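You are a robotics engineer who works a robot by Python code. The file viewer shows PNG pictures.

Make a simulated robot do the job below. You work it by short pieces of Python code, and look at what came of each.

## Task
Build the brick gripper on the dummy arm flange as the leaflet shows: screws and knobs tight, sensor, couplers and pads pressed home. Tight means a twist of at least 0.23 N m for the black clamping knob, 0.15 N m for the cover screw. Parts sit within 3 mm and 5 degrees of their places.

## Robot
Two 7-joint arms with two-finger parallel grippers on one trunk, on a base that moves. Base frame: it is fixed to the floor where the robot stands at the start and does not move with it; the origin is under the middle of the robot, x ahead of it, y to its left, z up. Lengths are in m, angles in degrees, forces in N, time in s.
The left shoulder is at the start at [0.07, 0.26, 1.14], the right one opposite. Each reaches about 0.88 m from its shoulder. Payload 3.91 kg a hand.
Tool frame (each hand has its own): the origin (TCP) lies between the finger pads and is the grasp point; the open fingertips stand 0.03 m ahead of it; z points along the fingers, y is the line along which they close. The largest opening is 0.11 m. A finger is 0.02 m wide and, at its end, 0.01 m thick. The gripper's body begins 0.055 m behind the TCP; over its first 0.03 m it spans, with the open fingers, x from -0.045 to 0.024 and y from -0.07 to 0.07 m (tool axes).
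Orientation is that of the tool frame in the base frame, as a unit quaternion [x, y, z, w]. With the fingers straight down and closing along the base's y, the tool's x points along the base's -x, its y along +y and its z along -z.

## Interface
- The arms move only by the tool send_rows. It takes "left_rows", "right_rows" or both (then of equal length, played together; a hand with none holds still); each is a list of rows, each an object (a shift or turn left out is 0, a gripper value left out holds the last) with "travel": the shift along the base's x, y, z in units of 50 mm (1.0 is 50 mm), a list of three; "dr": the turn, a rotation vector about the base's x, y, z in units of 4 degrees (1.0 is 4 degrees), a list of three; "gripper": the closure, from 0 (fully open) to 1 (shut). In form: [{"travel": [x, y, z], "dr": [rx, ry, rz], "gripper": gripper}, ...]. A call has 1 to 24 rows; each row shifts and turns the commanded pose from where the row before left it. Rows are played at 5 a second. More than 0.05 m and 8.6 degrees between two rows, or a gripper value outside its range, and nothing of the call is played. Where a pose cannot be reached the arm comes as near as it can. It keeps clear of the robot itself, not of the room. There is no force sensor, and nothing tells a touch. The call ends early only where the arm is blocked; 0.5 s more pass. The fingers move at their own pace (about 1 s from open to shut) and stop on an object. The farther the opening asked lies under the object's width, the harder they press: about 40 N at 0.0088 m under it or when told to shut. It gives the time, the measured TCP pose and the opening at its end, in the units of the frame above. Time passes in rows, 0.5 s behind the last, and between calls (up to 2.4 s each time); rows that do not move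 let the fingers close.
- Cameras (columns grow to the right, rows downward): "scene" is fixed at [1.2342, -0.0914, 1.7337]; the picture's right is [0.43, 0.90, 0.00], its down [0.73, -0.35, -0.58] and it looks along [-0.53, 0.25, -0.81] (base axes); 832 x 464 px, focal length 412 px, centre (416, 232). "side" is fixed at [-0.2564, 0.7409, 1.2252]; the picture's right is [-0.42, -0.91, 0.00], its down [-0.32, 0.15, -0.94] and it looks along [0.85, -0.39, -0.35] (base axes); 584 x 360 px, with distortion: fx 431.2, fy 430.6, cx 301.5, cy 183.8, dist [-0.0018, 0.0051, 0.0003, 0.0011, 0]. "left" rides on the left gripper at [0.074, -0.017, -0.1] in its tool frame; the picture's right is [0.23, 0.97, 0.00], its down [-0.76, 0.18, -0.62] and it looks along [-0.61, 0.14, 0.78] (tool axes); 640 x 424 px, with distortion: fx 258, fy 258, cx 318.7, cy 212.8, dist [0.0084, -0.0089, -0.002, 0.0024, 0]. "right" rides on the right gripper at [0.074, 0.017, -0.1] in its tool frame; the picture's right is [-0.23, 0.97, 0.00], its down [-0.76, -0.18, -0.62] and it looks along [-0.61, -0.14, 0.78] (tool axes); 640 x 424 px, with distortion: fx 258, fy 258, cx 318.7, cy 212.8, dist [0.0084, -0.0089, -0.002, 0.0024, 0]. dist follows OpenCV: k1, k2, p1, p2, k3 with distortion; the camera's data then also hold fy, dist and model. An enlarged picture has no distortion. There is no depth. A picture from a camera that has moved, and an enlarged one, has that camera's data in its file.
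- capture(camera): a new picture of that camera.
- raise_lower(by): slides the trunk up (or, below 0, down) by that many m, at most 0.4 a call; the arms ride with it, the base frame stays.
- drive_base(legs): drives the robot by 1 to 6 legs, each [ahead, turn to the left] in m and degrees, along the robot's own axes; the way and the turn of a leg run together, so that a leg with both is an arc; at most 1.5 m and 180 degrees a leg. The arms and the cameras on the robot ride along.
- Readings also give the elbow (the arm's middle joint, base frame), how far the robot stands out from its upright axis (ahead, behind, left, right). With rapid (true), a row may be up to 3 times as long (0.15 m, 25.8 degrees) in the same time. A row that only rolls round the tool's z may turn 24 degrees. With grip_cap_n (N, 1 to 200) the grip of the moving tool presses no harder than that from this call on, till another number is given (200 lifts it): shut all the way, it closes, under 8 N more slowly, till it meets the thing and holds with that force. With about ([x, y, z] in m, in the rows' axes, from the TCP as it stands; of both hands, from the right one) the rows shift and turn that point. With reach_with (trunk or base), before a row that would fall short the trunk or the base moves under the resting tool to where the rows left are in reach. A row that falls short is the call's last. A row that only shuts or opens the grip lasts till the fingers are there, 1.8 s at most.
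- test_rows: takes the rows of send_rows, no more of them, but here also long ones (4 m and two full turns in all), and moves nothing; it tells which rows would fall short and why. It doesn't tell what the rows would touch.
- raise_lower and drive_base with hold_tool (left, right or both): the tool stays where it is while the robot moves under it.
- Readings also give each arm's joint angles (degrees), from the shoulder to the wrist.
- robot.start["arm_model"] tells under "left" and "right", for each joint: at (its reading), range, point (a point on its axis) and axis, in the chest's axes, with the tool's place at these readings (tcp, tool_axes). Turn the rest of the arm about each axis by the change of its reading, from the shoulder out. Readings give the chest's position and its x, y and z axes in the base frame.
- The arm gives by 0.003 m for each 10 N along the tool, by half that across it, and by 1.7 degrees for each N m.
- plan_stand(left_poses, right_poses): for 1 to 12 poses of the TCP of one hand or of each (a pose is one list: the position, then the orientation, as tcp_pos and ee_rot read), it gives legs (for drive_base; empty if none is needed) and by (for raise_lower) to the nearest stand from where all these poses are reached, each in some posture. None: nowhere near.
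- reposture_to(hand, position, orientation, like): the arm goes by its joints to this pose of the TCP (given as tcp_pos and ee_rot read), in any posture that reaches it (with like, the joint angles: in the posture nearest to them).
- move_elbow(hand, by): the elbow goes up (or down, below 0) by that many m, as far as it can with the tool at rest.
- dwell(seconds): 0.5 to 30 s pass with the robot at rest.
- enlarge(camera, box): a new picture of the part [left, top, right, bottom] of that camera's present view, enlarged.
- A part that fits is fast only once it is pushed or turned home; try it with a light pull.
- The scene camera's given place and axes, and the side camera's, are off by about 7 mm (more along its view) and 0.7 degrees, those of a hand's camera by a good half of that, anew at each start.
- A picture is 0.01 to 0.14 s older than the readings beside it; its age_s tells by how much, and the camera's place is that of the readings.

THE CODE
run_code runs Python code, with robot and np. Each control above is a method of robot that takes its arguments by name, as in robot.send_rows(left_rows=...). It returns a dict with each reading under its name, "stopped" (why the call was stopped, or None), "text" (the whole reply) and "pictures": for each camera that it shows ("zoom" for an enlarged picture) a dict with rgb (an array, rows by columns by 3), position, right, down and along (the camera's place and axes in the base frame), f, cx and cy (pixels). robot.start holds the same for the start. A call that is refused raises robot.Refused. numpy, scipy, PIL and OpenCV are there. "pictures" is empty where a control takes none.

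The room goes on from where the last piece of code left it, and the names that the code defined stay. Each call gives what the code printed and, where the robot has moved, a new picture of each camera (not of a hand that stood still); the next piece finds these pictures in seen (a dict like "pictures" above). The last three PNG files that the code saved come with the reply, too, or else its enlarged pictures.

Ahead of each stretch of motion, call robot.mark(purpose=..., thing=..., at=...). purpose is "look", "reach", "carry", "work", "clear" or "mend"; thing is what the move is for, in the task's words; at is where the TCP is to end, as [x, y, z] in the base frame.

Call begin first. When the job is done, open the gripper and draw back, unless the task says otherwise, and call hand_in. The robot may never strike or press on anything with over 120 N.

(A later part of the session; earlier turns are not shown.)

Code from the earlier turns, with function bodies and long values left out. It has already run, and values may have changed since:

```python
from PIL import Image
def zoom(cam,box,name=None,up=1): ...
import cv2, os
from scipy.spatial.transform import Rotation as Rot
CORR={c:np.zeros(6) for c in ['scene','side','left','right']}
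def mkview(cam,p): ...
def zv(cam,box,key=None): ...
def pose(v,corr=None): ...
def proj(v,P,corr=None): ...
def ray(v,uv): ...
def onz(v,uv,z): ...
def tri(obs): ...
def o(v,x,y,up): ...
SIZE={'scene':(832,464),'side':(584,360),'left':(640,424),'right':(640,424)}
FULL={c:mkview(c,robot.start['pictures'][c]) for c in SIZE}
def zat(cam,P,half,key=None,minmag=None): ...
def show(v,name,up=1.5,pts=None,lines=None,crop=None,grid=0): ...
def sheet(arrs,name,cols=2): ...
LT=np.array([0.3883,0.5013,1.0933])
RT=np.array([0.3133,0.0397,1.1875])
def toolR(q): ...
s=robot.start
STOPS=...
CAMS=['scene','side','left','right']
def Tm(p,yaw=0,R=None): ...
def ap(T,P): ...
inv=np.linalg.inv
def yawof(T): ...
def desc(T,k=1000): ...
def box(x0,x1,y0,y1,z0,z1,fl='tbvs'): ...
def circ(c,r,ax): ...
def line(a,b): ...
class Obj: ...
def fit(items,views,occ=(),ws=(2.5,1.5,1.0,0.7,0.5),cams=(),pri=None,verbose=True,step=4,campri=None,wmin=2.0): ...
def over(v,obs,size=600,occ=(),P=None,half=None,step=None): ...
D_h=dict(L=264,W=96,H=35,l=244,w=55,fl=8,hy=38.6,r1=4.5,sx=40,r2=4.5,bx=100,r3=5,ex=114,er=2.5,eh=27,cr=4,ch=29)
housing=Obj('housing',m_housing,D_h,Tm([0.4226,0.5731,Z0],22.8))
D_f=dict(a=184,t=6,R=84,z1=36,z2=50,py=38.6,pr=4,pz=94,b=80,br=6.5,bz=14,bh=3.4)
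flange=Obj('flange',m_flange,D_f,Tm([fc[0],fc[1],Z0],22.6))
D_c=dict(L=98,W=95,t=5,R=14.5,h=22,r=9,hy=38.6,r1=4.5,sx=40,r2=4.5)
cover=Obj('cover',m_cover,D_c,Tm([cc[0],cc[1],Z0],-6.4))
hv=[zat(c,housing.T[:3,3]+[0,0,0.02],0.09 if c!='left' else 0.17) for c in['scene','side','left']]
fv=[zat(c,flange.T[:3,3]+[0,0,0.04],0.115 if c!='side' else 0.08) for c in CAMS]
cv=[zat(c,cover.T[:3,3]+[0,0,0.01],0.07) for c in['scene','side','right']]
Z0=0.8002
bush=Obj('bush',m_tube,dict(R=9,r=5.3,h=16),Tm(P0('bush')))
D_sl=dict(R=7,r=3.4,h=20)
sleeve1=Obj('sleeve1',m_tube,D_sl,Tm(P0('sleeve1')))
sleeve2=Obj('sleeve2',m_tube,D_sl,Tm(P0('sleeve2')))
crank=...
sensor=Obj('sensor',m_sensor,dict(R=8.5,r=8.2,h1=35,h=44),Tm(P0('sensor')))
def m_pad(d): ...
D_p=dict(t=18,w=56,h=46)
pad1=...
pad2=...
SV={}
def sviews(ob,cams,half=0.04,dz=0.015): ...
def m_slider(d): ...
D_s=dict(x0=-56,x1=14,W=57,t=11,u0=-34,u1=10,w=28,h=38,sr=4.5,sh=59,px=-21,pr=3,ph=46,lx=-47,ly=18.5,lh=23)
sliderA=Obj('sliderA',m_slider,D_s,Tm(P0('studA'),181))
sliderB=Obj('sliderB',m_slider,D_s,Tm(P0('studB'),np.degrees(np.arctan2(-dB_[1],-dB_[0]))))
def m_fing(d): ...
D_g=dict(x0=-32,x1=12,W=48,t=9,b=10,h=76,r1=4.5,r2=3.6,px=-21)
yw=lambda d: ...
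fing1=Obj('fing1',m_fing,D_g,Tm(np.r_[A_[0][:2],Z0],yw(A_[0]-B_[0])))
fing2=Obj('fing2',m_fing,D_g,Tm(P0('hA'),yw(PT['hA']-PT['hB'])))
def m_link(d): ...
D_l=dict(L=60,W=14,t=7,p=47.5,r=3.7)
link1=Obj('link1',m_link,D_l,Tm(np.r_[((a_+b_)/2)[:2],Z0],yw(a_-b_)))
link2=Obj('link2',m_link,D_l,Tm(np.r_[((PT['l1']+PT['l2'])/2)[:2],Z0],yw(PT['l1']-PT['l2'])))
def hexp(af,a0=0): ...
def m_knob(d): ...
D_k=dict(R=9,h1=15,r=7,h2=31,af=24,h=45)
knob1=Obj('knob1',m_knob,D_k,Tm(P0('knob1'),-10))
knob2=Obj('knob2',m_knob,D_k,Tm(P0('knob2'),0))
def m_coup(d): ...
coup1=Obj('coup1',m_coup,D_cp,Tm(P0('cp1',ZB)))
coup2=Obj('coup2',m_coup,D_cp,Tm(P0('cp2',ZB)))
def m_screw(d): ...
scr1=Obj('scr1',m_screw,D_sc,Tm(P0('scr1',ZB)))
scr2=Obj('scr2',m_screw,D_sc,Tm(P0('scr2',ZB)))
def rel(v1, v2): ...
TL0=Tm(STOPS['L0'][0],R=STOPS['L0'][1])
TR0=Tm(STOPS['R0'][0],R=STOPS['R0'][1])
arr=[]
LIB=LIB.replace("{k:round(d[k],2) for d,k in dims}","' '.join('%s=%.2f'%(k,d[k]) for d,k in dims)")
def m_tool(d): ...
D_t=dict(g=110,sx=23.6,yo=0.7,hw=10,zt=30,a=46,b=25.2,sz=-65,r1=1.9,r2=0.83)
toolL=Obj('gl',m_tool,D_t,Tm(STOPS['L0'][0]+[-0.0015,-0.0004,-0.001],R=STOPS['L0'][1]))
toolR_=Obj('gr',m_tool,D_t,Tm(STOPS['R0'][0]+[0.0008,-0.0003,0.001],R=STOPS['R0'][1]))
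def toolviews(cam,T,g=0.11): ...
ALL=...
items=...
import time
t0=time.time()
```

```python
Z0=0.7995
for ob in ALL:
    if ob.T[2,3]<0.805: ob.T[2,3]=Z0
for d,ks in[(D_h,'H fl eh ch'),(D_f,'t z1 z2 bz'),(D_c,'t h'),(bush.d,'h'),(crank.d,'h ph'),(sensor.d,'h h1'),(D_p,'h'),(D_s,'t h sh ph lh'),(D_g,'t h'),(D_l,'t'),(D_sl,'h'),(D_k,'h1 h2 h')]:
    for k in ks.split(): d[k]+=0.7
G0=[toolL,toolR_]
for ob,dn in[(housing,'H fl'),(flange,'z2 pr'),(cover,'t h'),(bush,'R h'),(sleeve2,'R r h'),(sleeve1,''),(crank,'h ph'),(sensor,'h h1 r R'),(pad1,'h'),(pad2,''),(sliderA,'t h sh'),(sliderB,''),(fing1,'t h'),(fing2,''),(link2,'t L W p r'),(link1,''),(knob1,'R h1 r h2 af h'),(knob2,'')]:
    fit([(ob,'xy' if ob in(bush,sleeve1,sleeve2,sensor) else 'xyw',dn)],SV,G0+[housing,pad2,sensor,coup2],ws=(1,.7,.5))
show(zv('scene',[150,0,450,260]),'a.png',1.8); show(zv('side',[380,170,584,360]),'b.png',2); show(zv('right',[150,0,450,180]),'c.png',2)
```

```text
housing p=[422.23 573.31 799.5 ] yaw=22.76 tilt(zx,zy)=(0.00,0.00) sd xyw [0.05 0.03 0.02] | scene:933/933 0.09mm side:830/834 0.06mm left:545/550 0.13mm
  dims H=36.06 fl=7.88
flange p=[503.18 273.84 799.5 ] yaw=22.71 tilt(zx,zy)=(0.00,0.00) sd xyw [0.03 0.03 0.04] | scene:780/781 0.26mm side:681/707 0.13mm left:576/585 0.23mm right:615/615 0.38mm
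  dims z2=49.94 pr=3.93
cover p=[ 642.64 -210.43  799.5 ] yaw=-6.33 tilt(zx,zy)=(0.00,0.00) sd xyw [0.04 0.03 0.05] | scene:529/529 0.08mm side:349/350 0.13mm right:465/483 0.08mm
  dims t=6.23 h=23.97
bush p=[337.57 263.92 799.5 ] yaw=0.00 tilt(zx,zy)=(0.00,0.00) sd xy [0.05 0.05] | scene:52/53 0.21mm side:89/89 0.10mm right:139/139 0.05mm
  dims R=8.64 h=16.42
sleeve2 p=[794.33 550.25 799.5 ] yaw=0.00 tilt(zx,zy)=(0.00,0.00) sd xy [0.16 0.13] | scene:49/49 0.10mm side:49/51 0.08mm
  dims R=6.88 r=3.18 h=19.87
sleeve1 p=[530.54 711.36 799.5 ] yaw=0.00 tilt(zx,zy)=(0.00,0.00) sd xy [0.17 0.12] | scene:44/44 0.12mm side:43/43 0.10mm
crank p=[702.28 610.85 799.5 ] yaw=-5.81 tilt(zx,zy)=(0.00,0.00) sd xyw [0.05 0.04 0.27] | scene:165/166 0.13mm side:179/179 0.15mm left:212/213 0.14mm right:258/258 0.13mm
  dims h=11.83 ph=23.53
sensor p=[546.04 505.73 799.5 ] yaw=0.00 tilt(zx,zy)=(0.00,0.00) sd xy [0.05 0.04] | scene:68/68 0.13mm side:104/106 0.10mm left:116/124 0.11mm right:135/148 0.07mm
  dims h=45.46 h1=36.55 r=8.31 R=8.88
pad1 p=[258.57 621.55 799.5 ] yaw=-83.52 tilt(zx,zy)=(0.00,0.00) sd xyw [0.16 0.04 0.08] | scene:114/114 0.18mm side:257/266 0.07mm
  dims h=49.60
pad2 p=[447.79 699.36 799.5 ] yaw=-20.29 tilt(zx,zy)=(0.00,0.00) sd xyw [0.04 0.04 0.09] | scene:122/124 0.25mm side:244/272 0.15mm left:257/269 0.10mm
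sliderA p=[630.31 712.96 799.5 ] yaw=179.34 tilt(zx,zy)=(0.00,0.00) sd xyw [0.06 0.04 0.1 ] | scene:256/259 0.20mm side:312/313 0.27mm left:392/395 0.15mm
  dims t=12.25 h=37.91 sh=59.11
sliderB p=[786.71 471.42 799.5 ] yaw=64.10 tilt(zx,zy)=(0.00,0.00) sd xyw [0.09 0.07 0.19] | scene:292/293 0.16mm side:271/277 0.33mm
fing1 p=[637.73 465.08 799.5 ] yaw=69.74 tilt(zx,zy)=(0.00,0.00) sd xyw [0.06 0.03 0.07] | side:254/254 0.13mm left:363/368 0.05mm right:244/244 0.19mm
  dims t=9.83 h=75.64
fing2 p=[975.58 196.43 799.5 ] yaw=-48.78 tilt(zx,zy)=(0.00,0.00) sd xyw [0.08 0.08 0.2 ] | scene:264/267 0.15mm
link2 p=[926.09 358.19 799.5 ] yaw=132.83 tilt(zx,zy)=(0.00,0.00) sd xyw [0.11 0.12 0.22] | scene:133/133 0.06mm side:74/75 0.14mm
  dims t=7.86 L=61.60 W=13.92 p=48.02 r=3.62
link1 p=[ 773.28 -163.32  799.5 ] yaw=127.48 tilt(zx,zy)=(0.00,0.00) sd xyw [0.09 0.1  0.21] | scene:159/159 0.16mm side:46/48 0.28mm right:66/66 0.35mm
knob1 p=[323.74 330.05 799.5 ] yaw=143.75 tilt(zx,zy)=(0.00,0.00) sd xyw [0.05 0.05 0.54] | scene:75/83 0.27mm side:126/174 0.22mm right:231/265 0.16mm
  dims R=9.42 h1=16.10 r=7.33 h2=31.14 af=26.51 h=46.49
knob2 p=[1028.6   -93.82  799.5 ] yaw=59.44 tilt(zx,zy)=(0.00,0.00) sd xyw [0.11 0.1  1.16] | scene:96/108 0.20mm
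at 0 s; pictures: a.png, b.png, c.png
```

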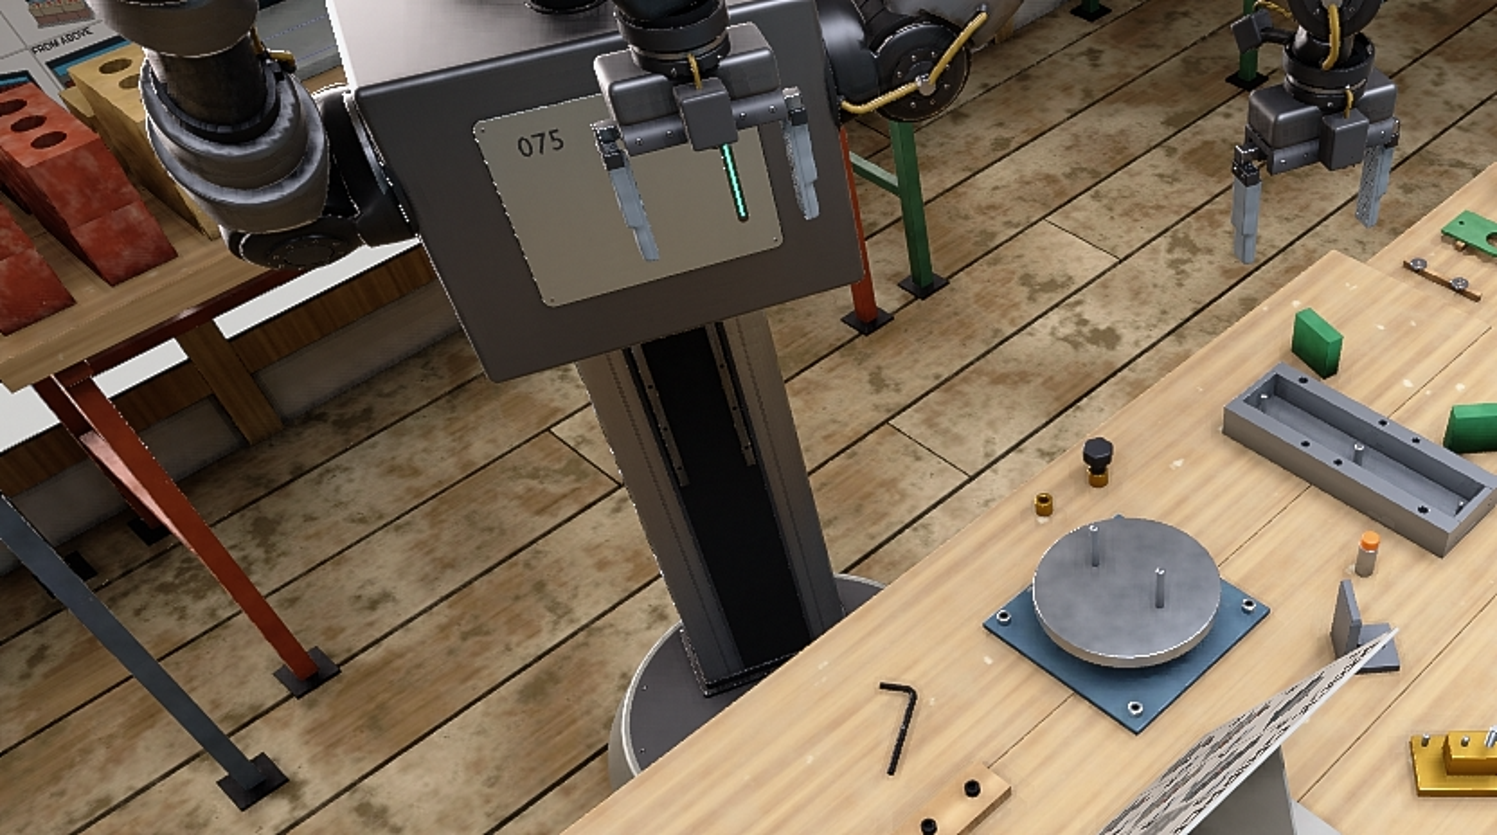

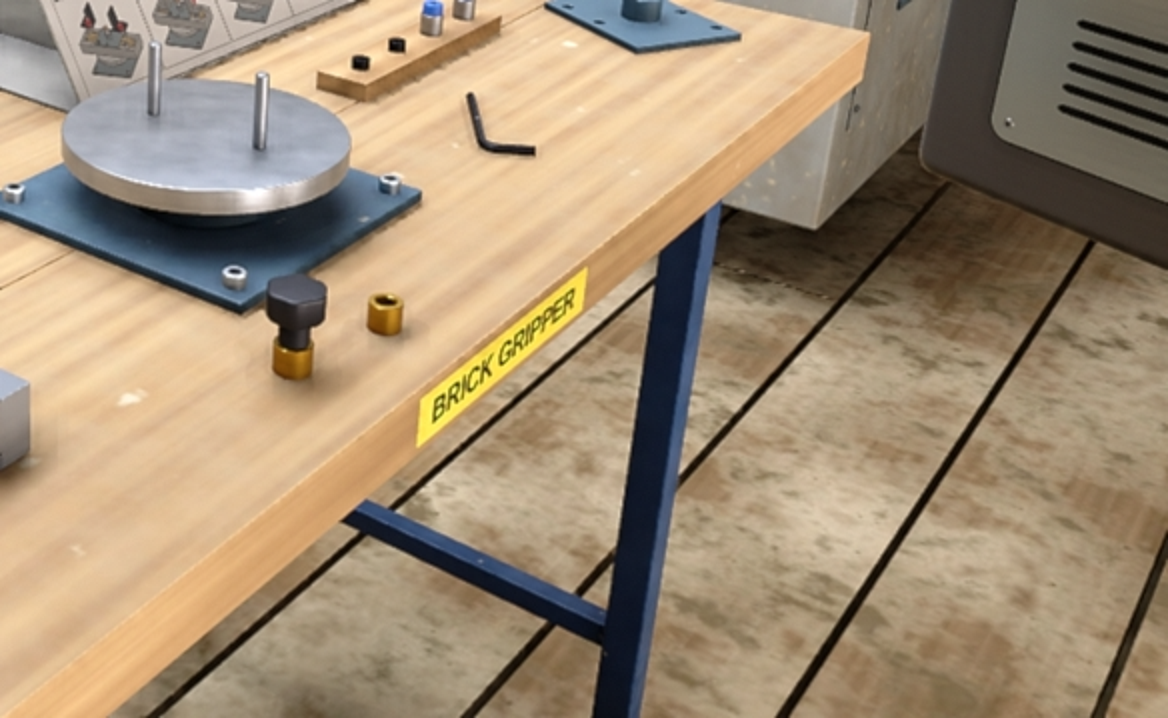

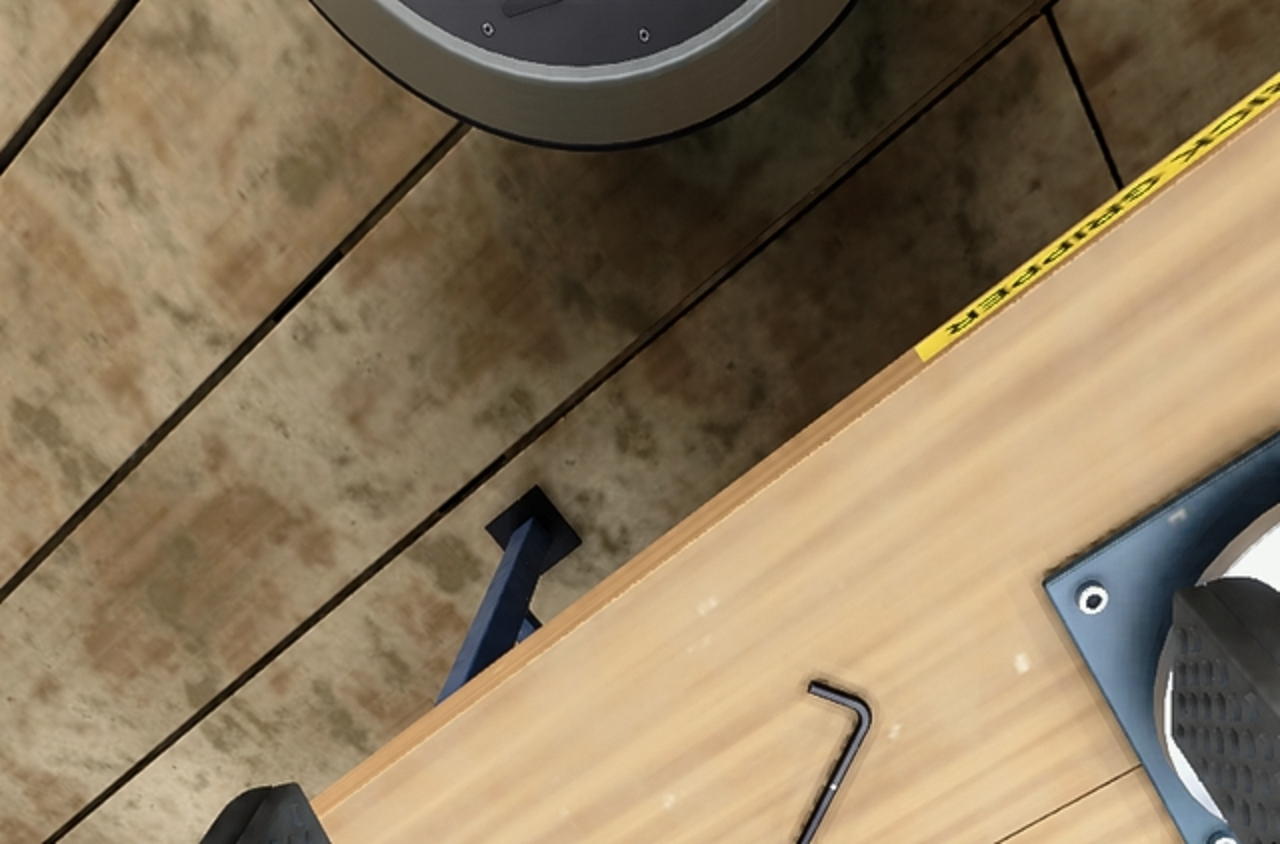

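```python
va=zv('scene',[150,0,450,260]); vb=zv('side',[380,170,584,360]); vc=zv('right',[150,0,450,180])
BA=np.radians(22.71); NB=np.array([np.cos(BA),np.sin(BA),0]); TB=np.array([-np.sin(BA),np.cos(BA),0])
nt=lambda P:np.round([np.dot(P[:2],NB[:2]),np.dot(P[:2],TB[:2])],3)
def onx(v,uv,x): C,d=ray(v,uv); return C+d*(x-C[0])/d[0]
print('chest corner',tri([o(va,862,275,1.8),o(vb,922,165,2)]))
for x in(0.12,0.14,0.16): print(x,[onx(va,np.array(u)/1.8,x) for u in[(492,381),(862,275),(358,95)]])
for x in(-0.04,0,0.04,0.08): print('col',x,[onx(va,np.array(u)/1.8,x) for u in[(607,355),(705,685),(745,315),(845,620)]],onx(va,np.array((578,362))/1.8,x-0.1))
for u in[(537,486),(486,526),(581,539)]: P=onz(vc,np.array(u)/2,0.005); print('foot',P,nt(P))
print('base rim',onz(vc,np.array((590,150))/2,0.03),onz(vc,np.array((590,75))/2,0.22))
print('leg',tri([o(vb,690,235,2),o(vc,455,675,2)]))
for ob in ALL: print(ob.name,nt(ob.T[:3,3]),'yaw rel',round((yawof(ob.T)-22.71+180)%360-180,1))
AM=robot.start['arm_model']
def fk(hand,q,CH=np.eye(4),full=False):
    m=AM[hand]; T=CH.copy(); pts=[];axs=[]
    for i in range(7):
        p=np.array(m['point'][i]); a=np.array(m['axis'][i]); a=a/np.linalg.norm(a); pts.append(T[:3,:3]@p+T[:3,3]); axs.append(T[:3,:3]@a)
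        R=cv2.Rodrigues(a*np.radians(q[i]-m['at'][i]))[0]; M=np.eye(4); M[:3,:3]=R; M[:3,3]=p-R@p; T=T@M
    R=np.array(m['tool_axes']).T; U,_,Vt=np.linalg.svd(R); T=T@Tm(m['tcp'],R=U@Vt)
    return (T,np.array(pts),np.array(axs)) if full else T
print(fk('left',s['left_joint angles'],Tm([0,0,1.14])))
Image.new('RGB',(8,8)).save('a.png')
```

```text
chest corner (array([0.1252, 0.1758, 0.9621]), [1.74, 1.74])
0.12 [array([ 0.12  , -0.1754,  0.9581]), array([0.12  , 0.1757, 0.9601]), array([ 0.12  , -0.173 ,  1.2198])]
0.14 [array([ 0.14  , -0.1738,  0.9721]), array([0.14  , 0.1711, 0.9741]), array([ 0.14  , -0.1714,  1.2291])]
0.16 [array([ 0.16  , -0.1721,  0.9861]), array([0.16  , 0.1664, 0.988 ]), array([ 0.16  , -0.1698,  1.2384])]
col -0.04 [array([-0.04  , -0.0722,  0.8389]), array([-0.04  , -0.1091,  0.2965]), array([-0.04  ,  0.0781,  0.8401]), array([-0.04  ,  0.0997,  0.3275])] [-0.14   -0.1037  0.7698]
col 0 [array([ 0.    , -0.0726,  0.8671]), array([ 0.    , -0.1083,  0.3418]), array([0.    , 0.073 , 0.8683]), array([0.    , 0.0939, 0.3718])] [-0.1    -0.1031  0.798 ]
col 0.04 [array([ 0.04  , -0.073 ,  0.8953]), array([ 0.04  , -0.1075,  0.387 ]), array([0.04  , 0.0679, 0.8964]), array([0.04  , 0.0881, 0.4161])] [-0.06   -0.1025  0.8262]
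col 0.08 [array([ 0.08  , -0.0733,  0.9235]), array([ 0.08  , -0.1067,  0.4323]), array([0.08  , 0.0628, 0.9246]), array([0.08  , 0.0823, 0.4604])] [-0.02   -0.102   0.8543]
foot [ 0.5536 -0.2364  0.005 ] [ 0.419 -0.432]
foot [ 0.5819 -0.3079  0.005 ] [ 0.418 -0.509]
foot [ 0.6209 -0.2066  0.005 ] [ 0.493 -0.43 ]
base rim [ 0.2752 -0.0832  0.03  ] [ 0.2264 -0.0481  0.22  ]
leg (array([ 0.4911, -0.1515,  0.6903]), [16.99, 16.99])
housing [0.611 0.366] yaw rel 0.1
flange [0.57  0.058] yaw rel 0.0
cover [ 0.512 -0.442] yaw rel -29.0
bush [0.413 0.113] yaw rel -22.7
sleeve1 [0.764 0.451] yaw rel -22.7
sleeve2 [0.945 0.201] yaw rel -22.7
crank [0.884 0.292] yaw rel -28.5
sensor [0.699 0.256] yaw rel -22.7
pad1 [0.478 0.474] yaw rel -106.2
pad2 [0.683 0.472] yaw rel -43.0
sliderA [0.857 0.414] yaw rel 156.6
sliderB [0.908 0.131] yaw rel 41.4
fing1 [0.768 0.183] yaw rel 47.0
fing2 [ 0.976 -0.195] yaw rel -71.5
link1 [ 0.65  -0.449] yaw rel 104.8
link2 [ 0.993 -0.027] yaw rel 110.1
knob1 [0.426 0.179] yaw rel 121.0
knob2 [ 0.913 -0.484] yaw rel 36.7
coup1 [ 0.605 -0.277] yaw rel -22.7
coup2 [ 0.605 -0.327] yaw rel -22.7
scr1 [ 0.605 -0.177] yaw rel -22.7
scr2 [ 0.605 -0.227] yaw rel -22.7
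[[-1.      0.0003  0.001   0.388 ]
 [ 0.0003  1.      0.0001  0.4998]
 [-0.001   0.0001 -1.      1.0926]
 [ 0.      0.      0.      1.    ]]
at 0 s; pictures: a.png
```

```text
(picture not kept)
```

```python
from scipy.spatial.transform import Slerp
TOOL={'left':toolL,'right':toolR_}
def camT(v): C,R=pose(v); return Tm(C,R=R.T)
HE={'left':inv(toolL.T)@camT(SV['gl'][0]),'right':inv(toolR_.T)@camT(SV['gr'][0])}
for h in HE: print(h,HE[h][:3,3]*1000)
def pose(v,corr=None):
    if 'rig' in v:
        c=CORR[v['cam']+'_he']; T=v['rig'].T@HE[v['cam']]; R=T[:3,:3].T
        return T[:3,3]+R.T@c[:3],cv2.Rodrigues(c[3:].copy())[0]@R
    c=CORR[v['cam']] if corr is None else corr
    return v['C']+v['R'].T@c[:3],cv2.Rodrigues(np.array(c[3:]))[0]@v['R']
CORR['left_he']=np.zeros(6); CORR['right_he']=np.zeros(6)
def DOWN(yaw): 
    a=np.radians(yaw); x=np.array([np.cos(a),np.sin(a),0]); z=np.array([0,0,-1.]); return np.stack([x,np.cross(z,x),z],1)
def TD(p,yaw): return Tm(p,R=DOWN(yaw))
CMD={'left':TD([0.3877,0.5007,1.0927],180),'right':TD([0.3135,0.0393,1.188],180)}
GRIP={'left':0.0,'right':0.0}; LAST=dict(robot.start); LOG=[]
def readT(h,r=None): r=r or LAST; return Tm(r[h+'_tcp_pos'],R=toolR(r[h+'_ee_rot']))
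def chestT(r=None): r=r or LAST; return Tm(r['chest position'],R=np.array(r['chest axes']).T)
def W(T,v=48,blend=0.0,gap=None,turn=None,g0=0.0): return dict(T=T,v=v,b=blend,gap=gap,turn=turn,g0=g0)
def plan(T0,wps,wmax=8.3,acc=22.,nmin=1):
    """smooth rows through waypoints; v in mm a row; turn = yaw change in degrees where it is over 180"""
    Ts=[T0]+[w['T'] for w in wps]; P=[];Q=[];V=[];S=[]
    for i,w in enumerate(wps):
        a,b=Ts[i],Ts[i+1]; n=120; u=np.arange(1 if i else 0,n+1)/n; P.append(a[:3,3]+u[:,None]*(b[:3,3]-a[:3,3]))
        Rz=lambda d:Rot.from_euler('z',np.atleast_1d(d)[:,None],degrees=True); tn=w['turn'] or 0.
        rv=(Rz(-tn)[0]*Rot.from_matrix(b[:3,:3])*Rot.from_matrix(a[:3,:3]).inv()).as_rotvec()
        Q.append((Rz(u*tn)*Rot.from_rotvec(u[:,None]*rv)*Rot.from_matrix(a[:3,:3])).as_quat()); V.append(np.full(len(u),w['v'])); S.append(i+u)
    P=np.vstack(P);Q=np.vstack(Q);V=np.concatenate(V);S=np.concatenate(S); P0=P.copy()
    for i,w in enumerate(wps[:-1]):
        if w['b']>0:
            c=Ts[i+1][:3,3]; la=np.linalg.norm(c-Ts[i][:3,3]); lb=np.linalg.norm(Ts[i+2][:3,3]-c)
            fa=min(w['b']/max(la,1e-6),0.5); fb=min(w['b']/max(lb,1e-6),0.5); m=(S>=i+1-fa)&(S<=i+1+fb); A,B=P0[m][0],P0[m][-1]
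            u=np.where(S[m]<=i+1,0.5-0.5*(i+1-S[m])/fa,0.5+0.5*(S[m]-i-1)/fb); u=((u-u[0])/(u[-1]-u[0]))[:,None]; P[m]=(1-u)**2*A+2*u*(1-u)*c+u*u*B
    R=Rot.from_quat(Q); dp=np.linalg.norm(np.diff(P,axis=0),axis=1)*1000; da=np.degrees((R[1:]*R[:-1].inv()).magnitude())
    ds=np.maximum(np.maximum(dp,da*48/wmax),1e-6); vl=np.minimum(48,V[1:]*ds/np.maximum(dp,1e-9)); v=np.r_[0,np.minimum(vl[:-1],vl[1:]),0]
    for i,w in enumerate(wps[:-1]):
        if w['b']==0: j=np.argmin(abs(S-i-1)); v[j]=min(v[j],w.get('vc',12))
    for j in range(len(ds)): v[j+1]=min(v[j+1],np.sqrt(v[j]**2+2*acc*ds[j]))
    for j in range(len(ds))[::-1]: v[j]=min(v[j],np.sqrt(v[j+1]**2+2*acc*ds[j]))
    t=np.r_[0,np.cumsum(2*ds/np.maximum(v[1:]+v[:-1],1e-6))]; N=max(nmin,int(np.ceil(t[-1]-1e-6))); tt=np.arange(1,N+1)*t[-1]/N; tt[-1]=t[-1]
    Rs=Slerp(t,R)(tt).as_matrix(); Ps=np.stack([np.interp(tt,t,P[:,k]) for k in range(3)],1); ss=np.interp(tt,t,S); G=[None]*N
    for i,w in enumerate(wps):
        if w['gap'] is not None: G[min(int(np.searchsorted(ss,i+w['g0']+1e-9)),N-1)]=w['gap']
    return [Tm(p,R=r) for p,r in zip(Ps,Rs)],G
def torows(T0,Ts,G=None):
    rows=[]; a=T0
    for i,b in enumerate(Ts):
        r={'travel':[float(x) for x in(b[:3,3]-a[:3,3])/0.05],'dr':[float(x) for x in np.degrees(Rot.from_matrix(b[:3,:3]@a[:3,:3].T).as_rotvec())/4]}
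        if G and G[i] is not None: r['gripper']=float(np.clip(1-G[i]/0.11,0,1))
        rows.append(r); a=b
    return rows
def took(r,quiet=False):
    global LAST; LAST=r
    if r['stopped']: print('STOPPED:',r['stopped']); print(r['text'])
def state(h):
    e=readT(h); c=CMD[h]; print(h,'t=%.1f'%LAST['time_s'],'read-cmd mm',np.round((e[:3,3]-c[:3,3])*1000,1),'deg',np.round(np.degrees(Rot.from_matrix(e[:3,:3]@c[:3,:3].T).as_rotvec()),2),'gap %.1f'%(LAST[h+'_finger_gap']*1000),'q',LAST[h+'_joint angles'],'elbow',LAST[h+'_elbow'],'chest z',LAST['chest position'][2])
def play(h,Ts,G=None,**kw):
    G=G or [None]*len(Ts); n=int(np.ceil(len(Ts)/24)); k=int(np.ceil(len(Ts)/n))
    for i in range(0,len(Ts),k):
        r=robot.send_rows(**{h+'_rows':torows(CMD[h],Ts[i:i+k],G[i:i+k])},**kw); took(r); CMD[h]=Ts[i:i+k][-1].copy(); LOG.append((h,CMD[h].copy(),{a:b for a,b in r.items() if a!='pictures'}))
        if r['stopped']: state(h); raise RuntimeError('stopped')
    state(h); return r
def go(h,wps,grip=None,pl={},**kw):
    Ts,G=plan(CMD[h],wps,**pl)
    if grip is not None: Ts.append(Ts[-1]); G.append(grip)
    print(len(Ts),'rows'); return play(h,Ts,G,**kw)
def test(h,wps,T0=None):
    T0=CMD[h] if T0 is None else T0; Ts,G=plan(T0,wps); print(len(Ts),'rows'); k=int(np.ceil(len(Ts)/24)); Ts=Ts[::-1][::k][::-1]
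    print(robot.test_rows(**{h+'_rows':torows(T0,Ts)})['text'])
hp=housing.T[:3,3]; fp=flange.T[:3,3]
test('left',[W(TD([hp[0],hp[1],0.93],202.76),blend=0.03),W(TD([hp[0],hp[1],0.838],202.76))])
test('left',[W(TD([hp[0],hp[1],0.838],202.76)),W(TD([hp[0],hp[1],0.96],202.76)),W(TD([fp[0],fp[1],0.96],112.7)),W(TD([fp[0],fp[1],0.888],112.7))])
```

```text
left [  72.1796  -14.943  -101.4179]
right [ 68.6272  16.0985 -96.9477]
8 rows
every row is in reach
27 rows
every row is in reach
at 0 s; pictures: scene, side
```

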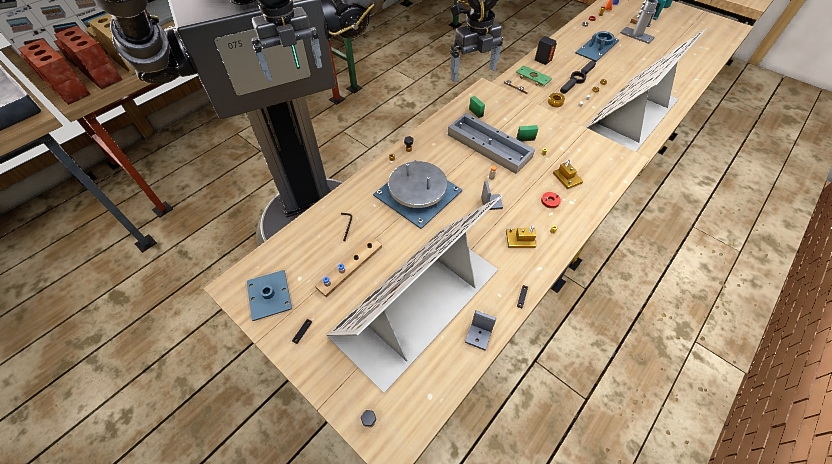

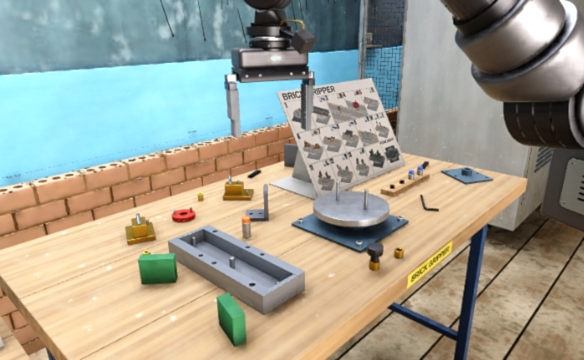

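```python
robot.mark(purpose='reach',thing='housing',at=[float(hp[0]),float(hp[1]),0.838])
go('left',[W(TD([hp[0],hp[1],0.93],202.76),blend=0.04),W(TD([hp[0],hp[1],0.885],202.76))])
def settool(h,T=None):
    t=TOOL[h]; t.d=dict(D_t,g=LAST[h+'_finger_gap']*1000); t.T=(readT(h) if T is None else T).copy(); t.pri=[2,2,2,.4,.4,.4]
    f=mkview(h,robot.capture(camera=h)['pictures'][h]); f['rig']=t; FULL[h]=f; return t
def hz(h,P,half):
    v=zat(h,P,half); v['rig']=TOOL[h]; return v
def inview(cam,P,m=0):
    C,R=pose(FULL[cam]); uv=proj(FULL[cam],P); return (np.array(P)-C)@R[2]>0.02 and -m<uv[0]<SIZE[cam][0]+m and -m<uv[1]<SIZE[cam][1]+m
def fixedtool(t): 
    P=ap(t.T,(0,0,-0.02)); return [zat(c,P,0.065) for c in('scene','side') if inview(c,P)]
def diff(h,T=None):
    T=TOOL[h].T if T is None else T; c=CMD[h]; return np.round((T[:3,3]-c[:3,3])*1000,2),np.round(np.degrees(Rot.from_matrix(T[:3,:3]@c[:3,:3].T).as_rotvec()),2)
t=settool('left'); V={'gl':fixedtool(t),'housing':[hz('left',ap(housing.T,(x,0,0.036)),0.06) for x in(-0.09,0,0.09)]}
fit([(t,'xyzabw','')],V,ws=(3,2,1,.7,.5)); print(diff('left'))
fit([(t,'xyzabw',''),(housing,'','')],V,ws=(1.5,1,.7,.5)); print(diff('left'))
print('cam data',FULL['left']['C'],'cam-from-read',ap(inv(readT('left')),FULL['left']['C']),'cam-from-cmd',ap(inv(CMD['left']),FULL['left']['C']))
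sheet([over(v,[t],500) for v in V['gl']]+[over(v,[housing],500,occ=[t]) for v in V['housing']],'a.png',3)
zoom('side',[275,90,345,135],'b.png',2)
```

```text
7 rows
left t=2.6 read-cmd mm [1.4 0.8 0.8] deg [-0.25  0.07 -0.16] gap 110.2 q [-38.5, 120.0, 9.7, 100.9, -53.7, 16.9, 141.9] elbow [0.215, 0.5876, 1.2717] chest z 1.1401
gl p=[421.71 574.54 885.07] yaw=-157.35 tilt(zx,zy)=(-0.12,-0.16) sd xyzabw [0.24 0.1  0.17 0.09 0.15 0.08] | scene:50/51 0.03mm side:122/124 0.07mm
(array([-0.52,  1.23,  0.07]), array([-0.16,  0.12, -0.11]))
gl p=[421.44 574.63 885.5 ] yaw=-157.45 tilt(zx,zy)=(0.22,-0.28) sd xyzabw [0.09 0.05 0.05 0.05 0.06 0.02] | scene:51/51 0.13mm side:122/124 0.12mm
housing p=[422.23 573.31 799.5 ] yaw=22.76 tilt(zx,zy)=(0.00,0.00) sd  [] | left:787/791 0.15mm left:986/986 0.15mm left:640/640 0.11mm
(array([-0.78,  1.32,  0.5 ]), array([-0.28, -0.22, -0.21]))
cam data [0.3608 0.5298 0.9872] cam-from-read [ 0.0753 -0.0171 -0.1011] cam-from-cmd [ 0.0735 -0.0164 -0.1022]
at 3 s; pictures: scene, left, side, a.png, b.png
```

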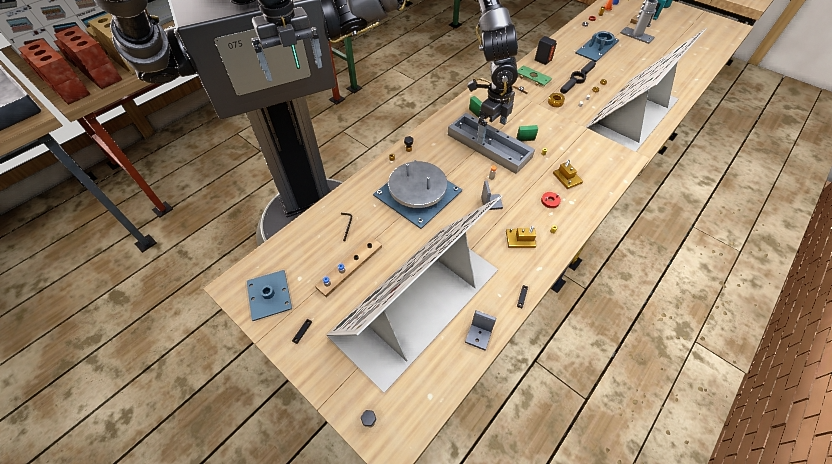

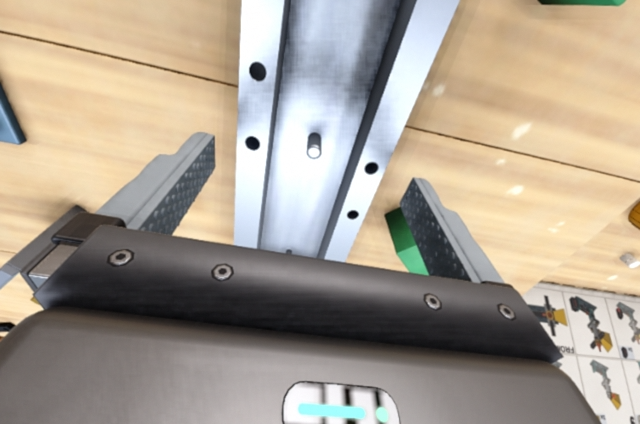

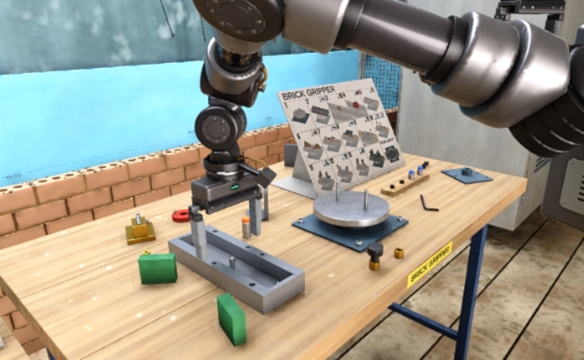

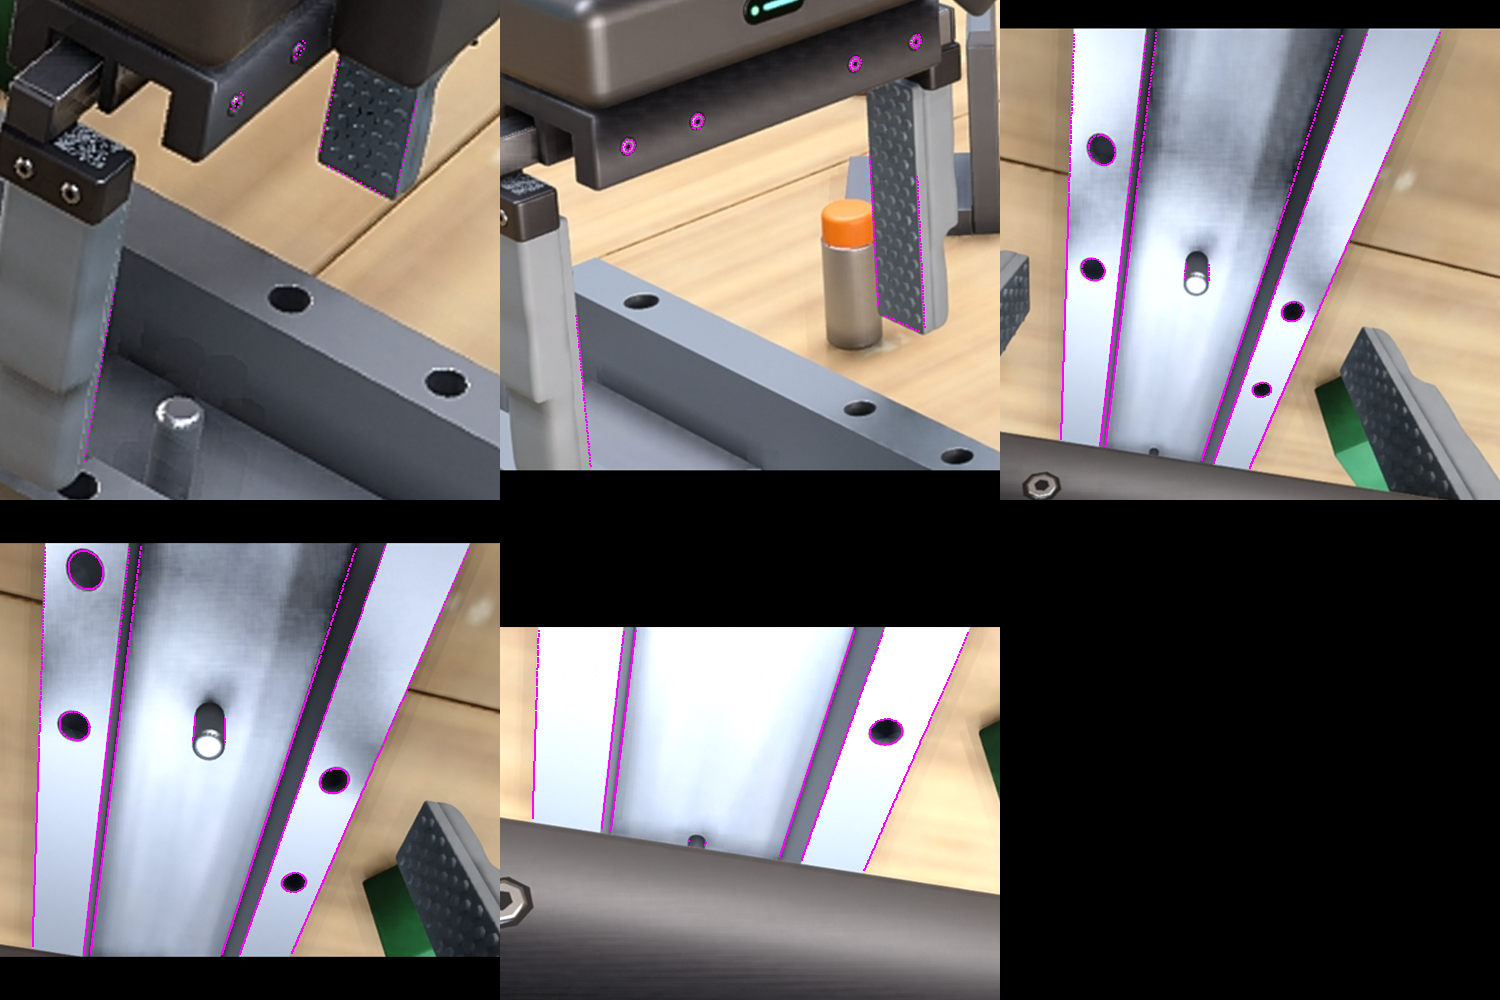

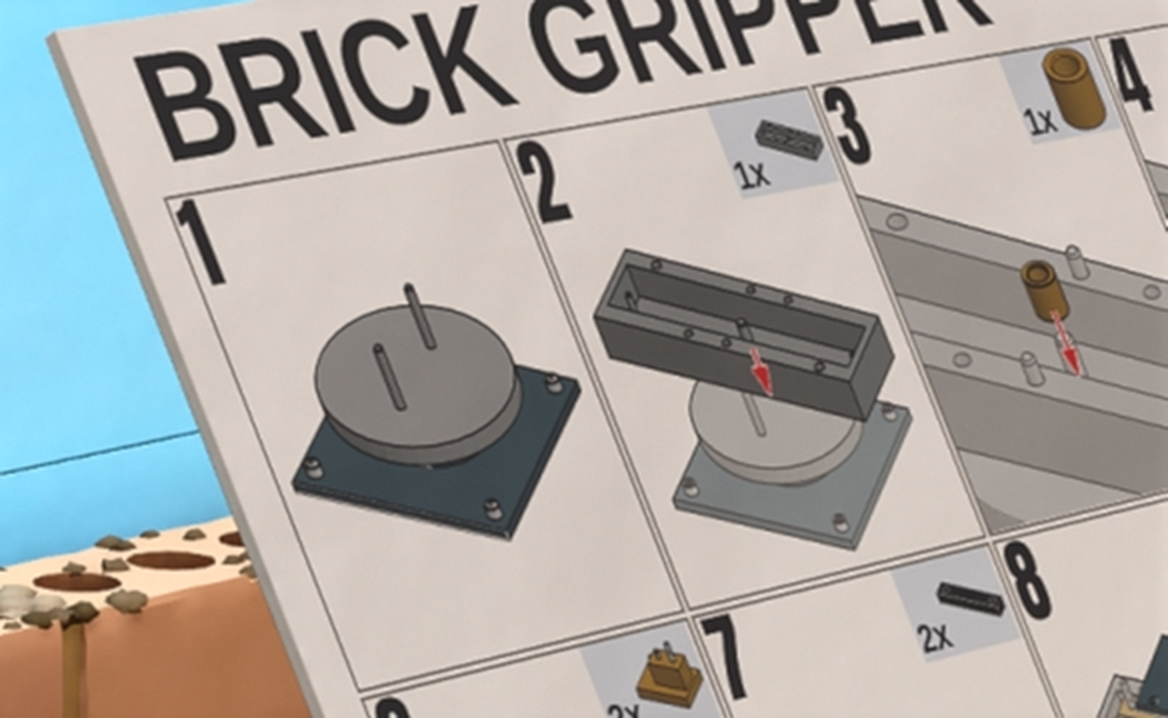

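```python
def fromcam(h,v=None):
    v=dict(v or FULL[h]); v.pop('rig',None); return camT(v)@inv(HE[h])
print('from cam data',diff('left',fromcam('left')))
import copy
CAL=[]
def keep(h,V,objs):
    """store this stop for later calibration"""
    k=len(CAL); t=TOOL[h]; t2=Obj('%s#%d'%(t.name,k),m_tool,dict(t.d),t.T); t2.pri=[2,2,2,.4,.4,.4]
    def cp(v):
        v=dict(v)
        if 'rig' in v: v['rig']=t2
        return v
    VV={t2.name:[cp(v) for v in V[t.name]]}; it=[(t2,'xyzabw','')]
    for ob in objs:
        o2=Obj('%s#%d'%(ob.name,k),ob.fn,ob.d,ob.T); VV[o2.name]=[dict(cp(v),occ=[t2]) for v in V[ob.name]]; it.append((o2,'',''))
    CAL.append((h,it,VV,CMD[h].copy(),readT(h),fromcam(h)))
# per-view occluders only when fitting many stops
LIB=LIB.replace("samples(o,v,list(occ)+obs,step)","samples(o,v,list(occ)+([] if '#' in o.name else obs),step)")
open('lib.py','w').write(LIB); exec(LIB)
V['gl']=V['gl']+[hz('left',ap(t.T,p),h_) for p,h_ in[((0.0235,-0.036,-0.065),0.014),((0.0235,0.036,-0.065),0.014),((0,-.055,0.01),0.03),((0,.055,0.01),0.03)]]
V['flange']=[hz('left',ap(flange.T,(0,0.08,0.01)),0.05)]
keep('left',V,[housing])
# start stop
t0_=Obj('gl#s',m_tool,dict(D_t),Tm([0.38679,0.50109,1.09171],R=Rot.from_rotvec(np.radians([-0.02,-0.03,-0.03])).as_matrix()@DOWN(180))); t0_.pri=[2,2,2,.4,.4,.4]
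rg=lambda v:dict(v,rig=t0_,occ=[t0_]) if v['cam']=='left' else v
VV={'gl#s':[rg(v) for v in SV['gl']]}; it=[(t0_,'xyzabw','')]
for ob in(housing,flange,crank,sensor,sliderA,fing1,pad2):
    o2=Obj(ob.name+'#s',ob.fn,ob.d,ob.T); VV[o2.name]=[rg(v) for v in SV[ob.name] if v['cam']=='left']; it.append((o2,'',''))
CAL.append(('left',it,VV,TD([0.3877,0.5007,1.0927],180),TL0,fromcam('left',SV['gl'][0])))
def recal(h,sel=None,cams=None,ws=(1,.7,.5),extra=[]):
    C=[c for c in CAL if c[0]==h]; C=C if sel is None else C[sel]; it=sum([c[1] for c in C],[]); VV={}
    for c in C: VV.update(c[2])
    fit(it,VV,ws=ws,cams=cams or [h+'_he'],step=6,campri=[1,1,1,.3,.3,.3],verbose=True)
    for c in C:
        T=c[1][0][0].T
        for nm,B in zip(('cmd','read','camdata'),c[3:]): print('   vis-'+nm,np.round((T[:3,3]-B[:3,3])*1000,2),np.round(np.degrees(Rot.from_matrix(T[:3,:3]@B[:3,:3].T).as_rotvec()),2),end='')
        print()
recal('left')
Image.new('RGB',(8,8)).save('a.png')
```

```text
from cam data (array([-0.29,  0.29,  1.  ]), array([-0.1 ,  0.  , -0.21]))
gl#0 p=[421.43 574.65 885.49] yaw=-157.42 tilt(zx,zy)=(0.27,-0.26) sd xyzabw [0.11 0.06 0.07 0.07 0.08 0.03] | scene:35/35 0.06mm side:84/86 0.10mm left:93/94 0.07mm left:84/84 0.07mm left:90/90 0.11mm left:100/100 0.05mm
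housing#0 p=[422.23 573.31 799.5 ] yaw=22.76 tilt(zx,zy)=(0.00,0.00) sd  [] | left:526/529 0.15mm left:658/658 0.15mm left:430/430 0.11mm
gl#s p=[ 386.9   501.05 1091.71] yaw=-179.99 tilt(zx,zy)=(0.06,-0.00) sd xyzabw [0.11 0.08 0.09 0.02 0.04 0.03] | left:86/89 0.07mm left:80/80 0.08mm left:90/90 0.09mm left:100/100 0.05mm side:94/94 0.14mm scene:63/63 0.11mm
housing#s p=[422.23 573.31 799.5 ] yaw=22.76 tilt(zx,zy)=(0.00,0.00) sd  [] | left:368/372 0.13mm
flange#s p=[503.18 273.84 799.5 ] yaw=22.71 tilt(zx,zy)=(0.00,0.00) sd  [] | left:394/401 0.24mm
crank#s p=[702.28 610.85 799.5 ] yaw=-5.81 tilt(zx,zy)=(0.00,0.00) sd  [] | left:151/151 0.13mm
sensor#s p=[546.04 505.73 799.5 ] yaw=0.00 tilt(zx,zy)=(0.00,0.00) sd  [] | left:83/89 0.12mm
sliderA#s p=[630.31 712.96 799.5 ] yaw=179.34 tilt(zx,zy)=(0.00,0.00) sd  [] | left:288/291 0.15mm
fing1#s p=[637.73 465.08 799.5 ] yaw=69.74 tilt(zx,zy)=(0.00,0.00) sd  [] | left:258/264 0.06mm
pad2#s p=[447.79 699.36 799.5 ] yaw=-20.29 tilt(zx,zy)=(0.00,0.00) sd  [] | left:180/190 0.12mm
  cam left_he [ 0.0485  0.0416 -0.0553] [-0.0457  0.0218 -0.0328]
   vis-cmd [-0.8   1.35  0.49] [-0.26 -0.27 -0.18]   vis-read [-2.17  0.55 -0.31] [-0.02 -0.34 -0.01]   vis-camdata [-0.51  1.05 -0.51] [-0.16 -0.27  0.03]
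   vis-cmd [-0.8   0.35 -0.99] [-0.   -0.06  0.01]   vis-read [-1.4  -0.25 -1.59] [ 0.11 -0.06  0.01]   vis-camdata [ 0.11 -0.04  0.  ] [ 0.02 -0.04  0.04]
at 3 s; pictures: a.png
```

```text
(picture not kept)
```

```python
def aim(h,Tw,Tnow=None):
    """command that brings the tool, as seen now, to Tw"""
    Tn=TOOL[h].T if Tnow is None else Tnow; c=CMD[h]
    return Tm(c[:3,3]+Tw[:3,3]-Tn[:3,3],R=Tw[:3,:3]@Tn[:3,:3].T@c[:3,:3])
def up(T,dz,dxy=(0,0)): T=T.copy(); T[:3,3]+=[dxy[0],dxy[1],dz]; return T
Tg=TD([hp[0]+0.0008,hp[1]-0.0013,0.838],202.76+0.18)
go('left',[W(Tg,v=25)],grip=0.0)
t=settool('left'); V={'gl':fixedtool(t),'housing':[hz('left',ap(housing.T,(x,0,0.036)),0.05) for x in(-0.06,0)]+[zat('scene',hp+[0,0,.02],0.09),zat('side',hp+[0,0,.02],0.09)]}
t.T=CMD['left'].copy()
fit([(t,'xyzabw',''),(housing,'xyw','')],V,ws=(2,1.5,1,.7,.5)); print(diff('left')); print('in hand',desc(inv(t.T)@housing.T))
sheet([over(v,[t],450) for v in V['gl']]+[over(v,[housing],450,occ=[t]) for v in V['housing']],'a.png',3)
```

```text
5 rows
left t=5.1 read-cmd mm [ 0.5 -0.6 -0.5] deg [-0.07  0.34  0.24] gap 96.2 q [-47.7, 119.7, 11.9, 99.5, -48.4, 13.4, 143.3] elbow [0.2323, 0.5872, 1.2476] chest z 1.1401
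gl p=[422.25 572.01 837.51] yaw=-157.02 tilt(zx,zy)=(-0.14,-0.05) sd xyzabw [0.09 0.04 0.05 0.07 0.07 0.04] | scene:28/28 0.13mm side:89/89 0.12mm
housing p=[422.81 572.24 799.5 ] yaw=22.75 tilt(zx,zy)=(0.00,0.00) sd xyw [0.06 0.04 0.03] | left:776/795 0.17mm left:792/815 0.18mm scene:812/817 0.11mm side:681/703 0.14mm
(array([-0.78, -0.  , -0.49]), array([-0.05,  0.14,  0.04]))
in hand p=[-0.71 -0.01 38.01] yaw=-179.78 tilt(zx,zy)=(0.15,0.01)
at 5 s; pictures: scene, left, side, a.png
```

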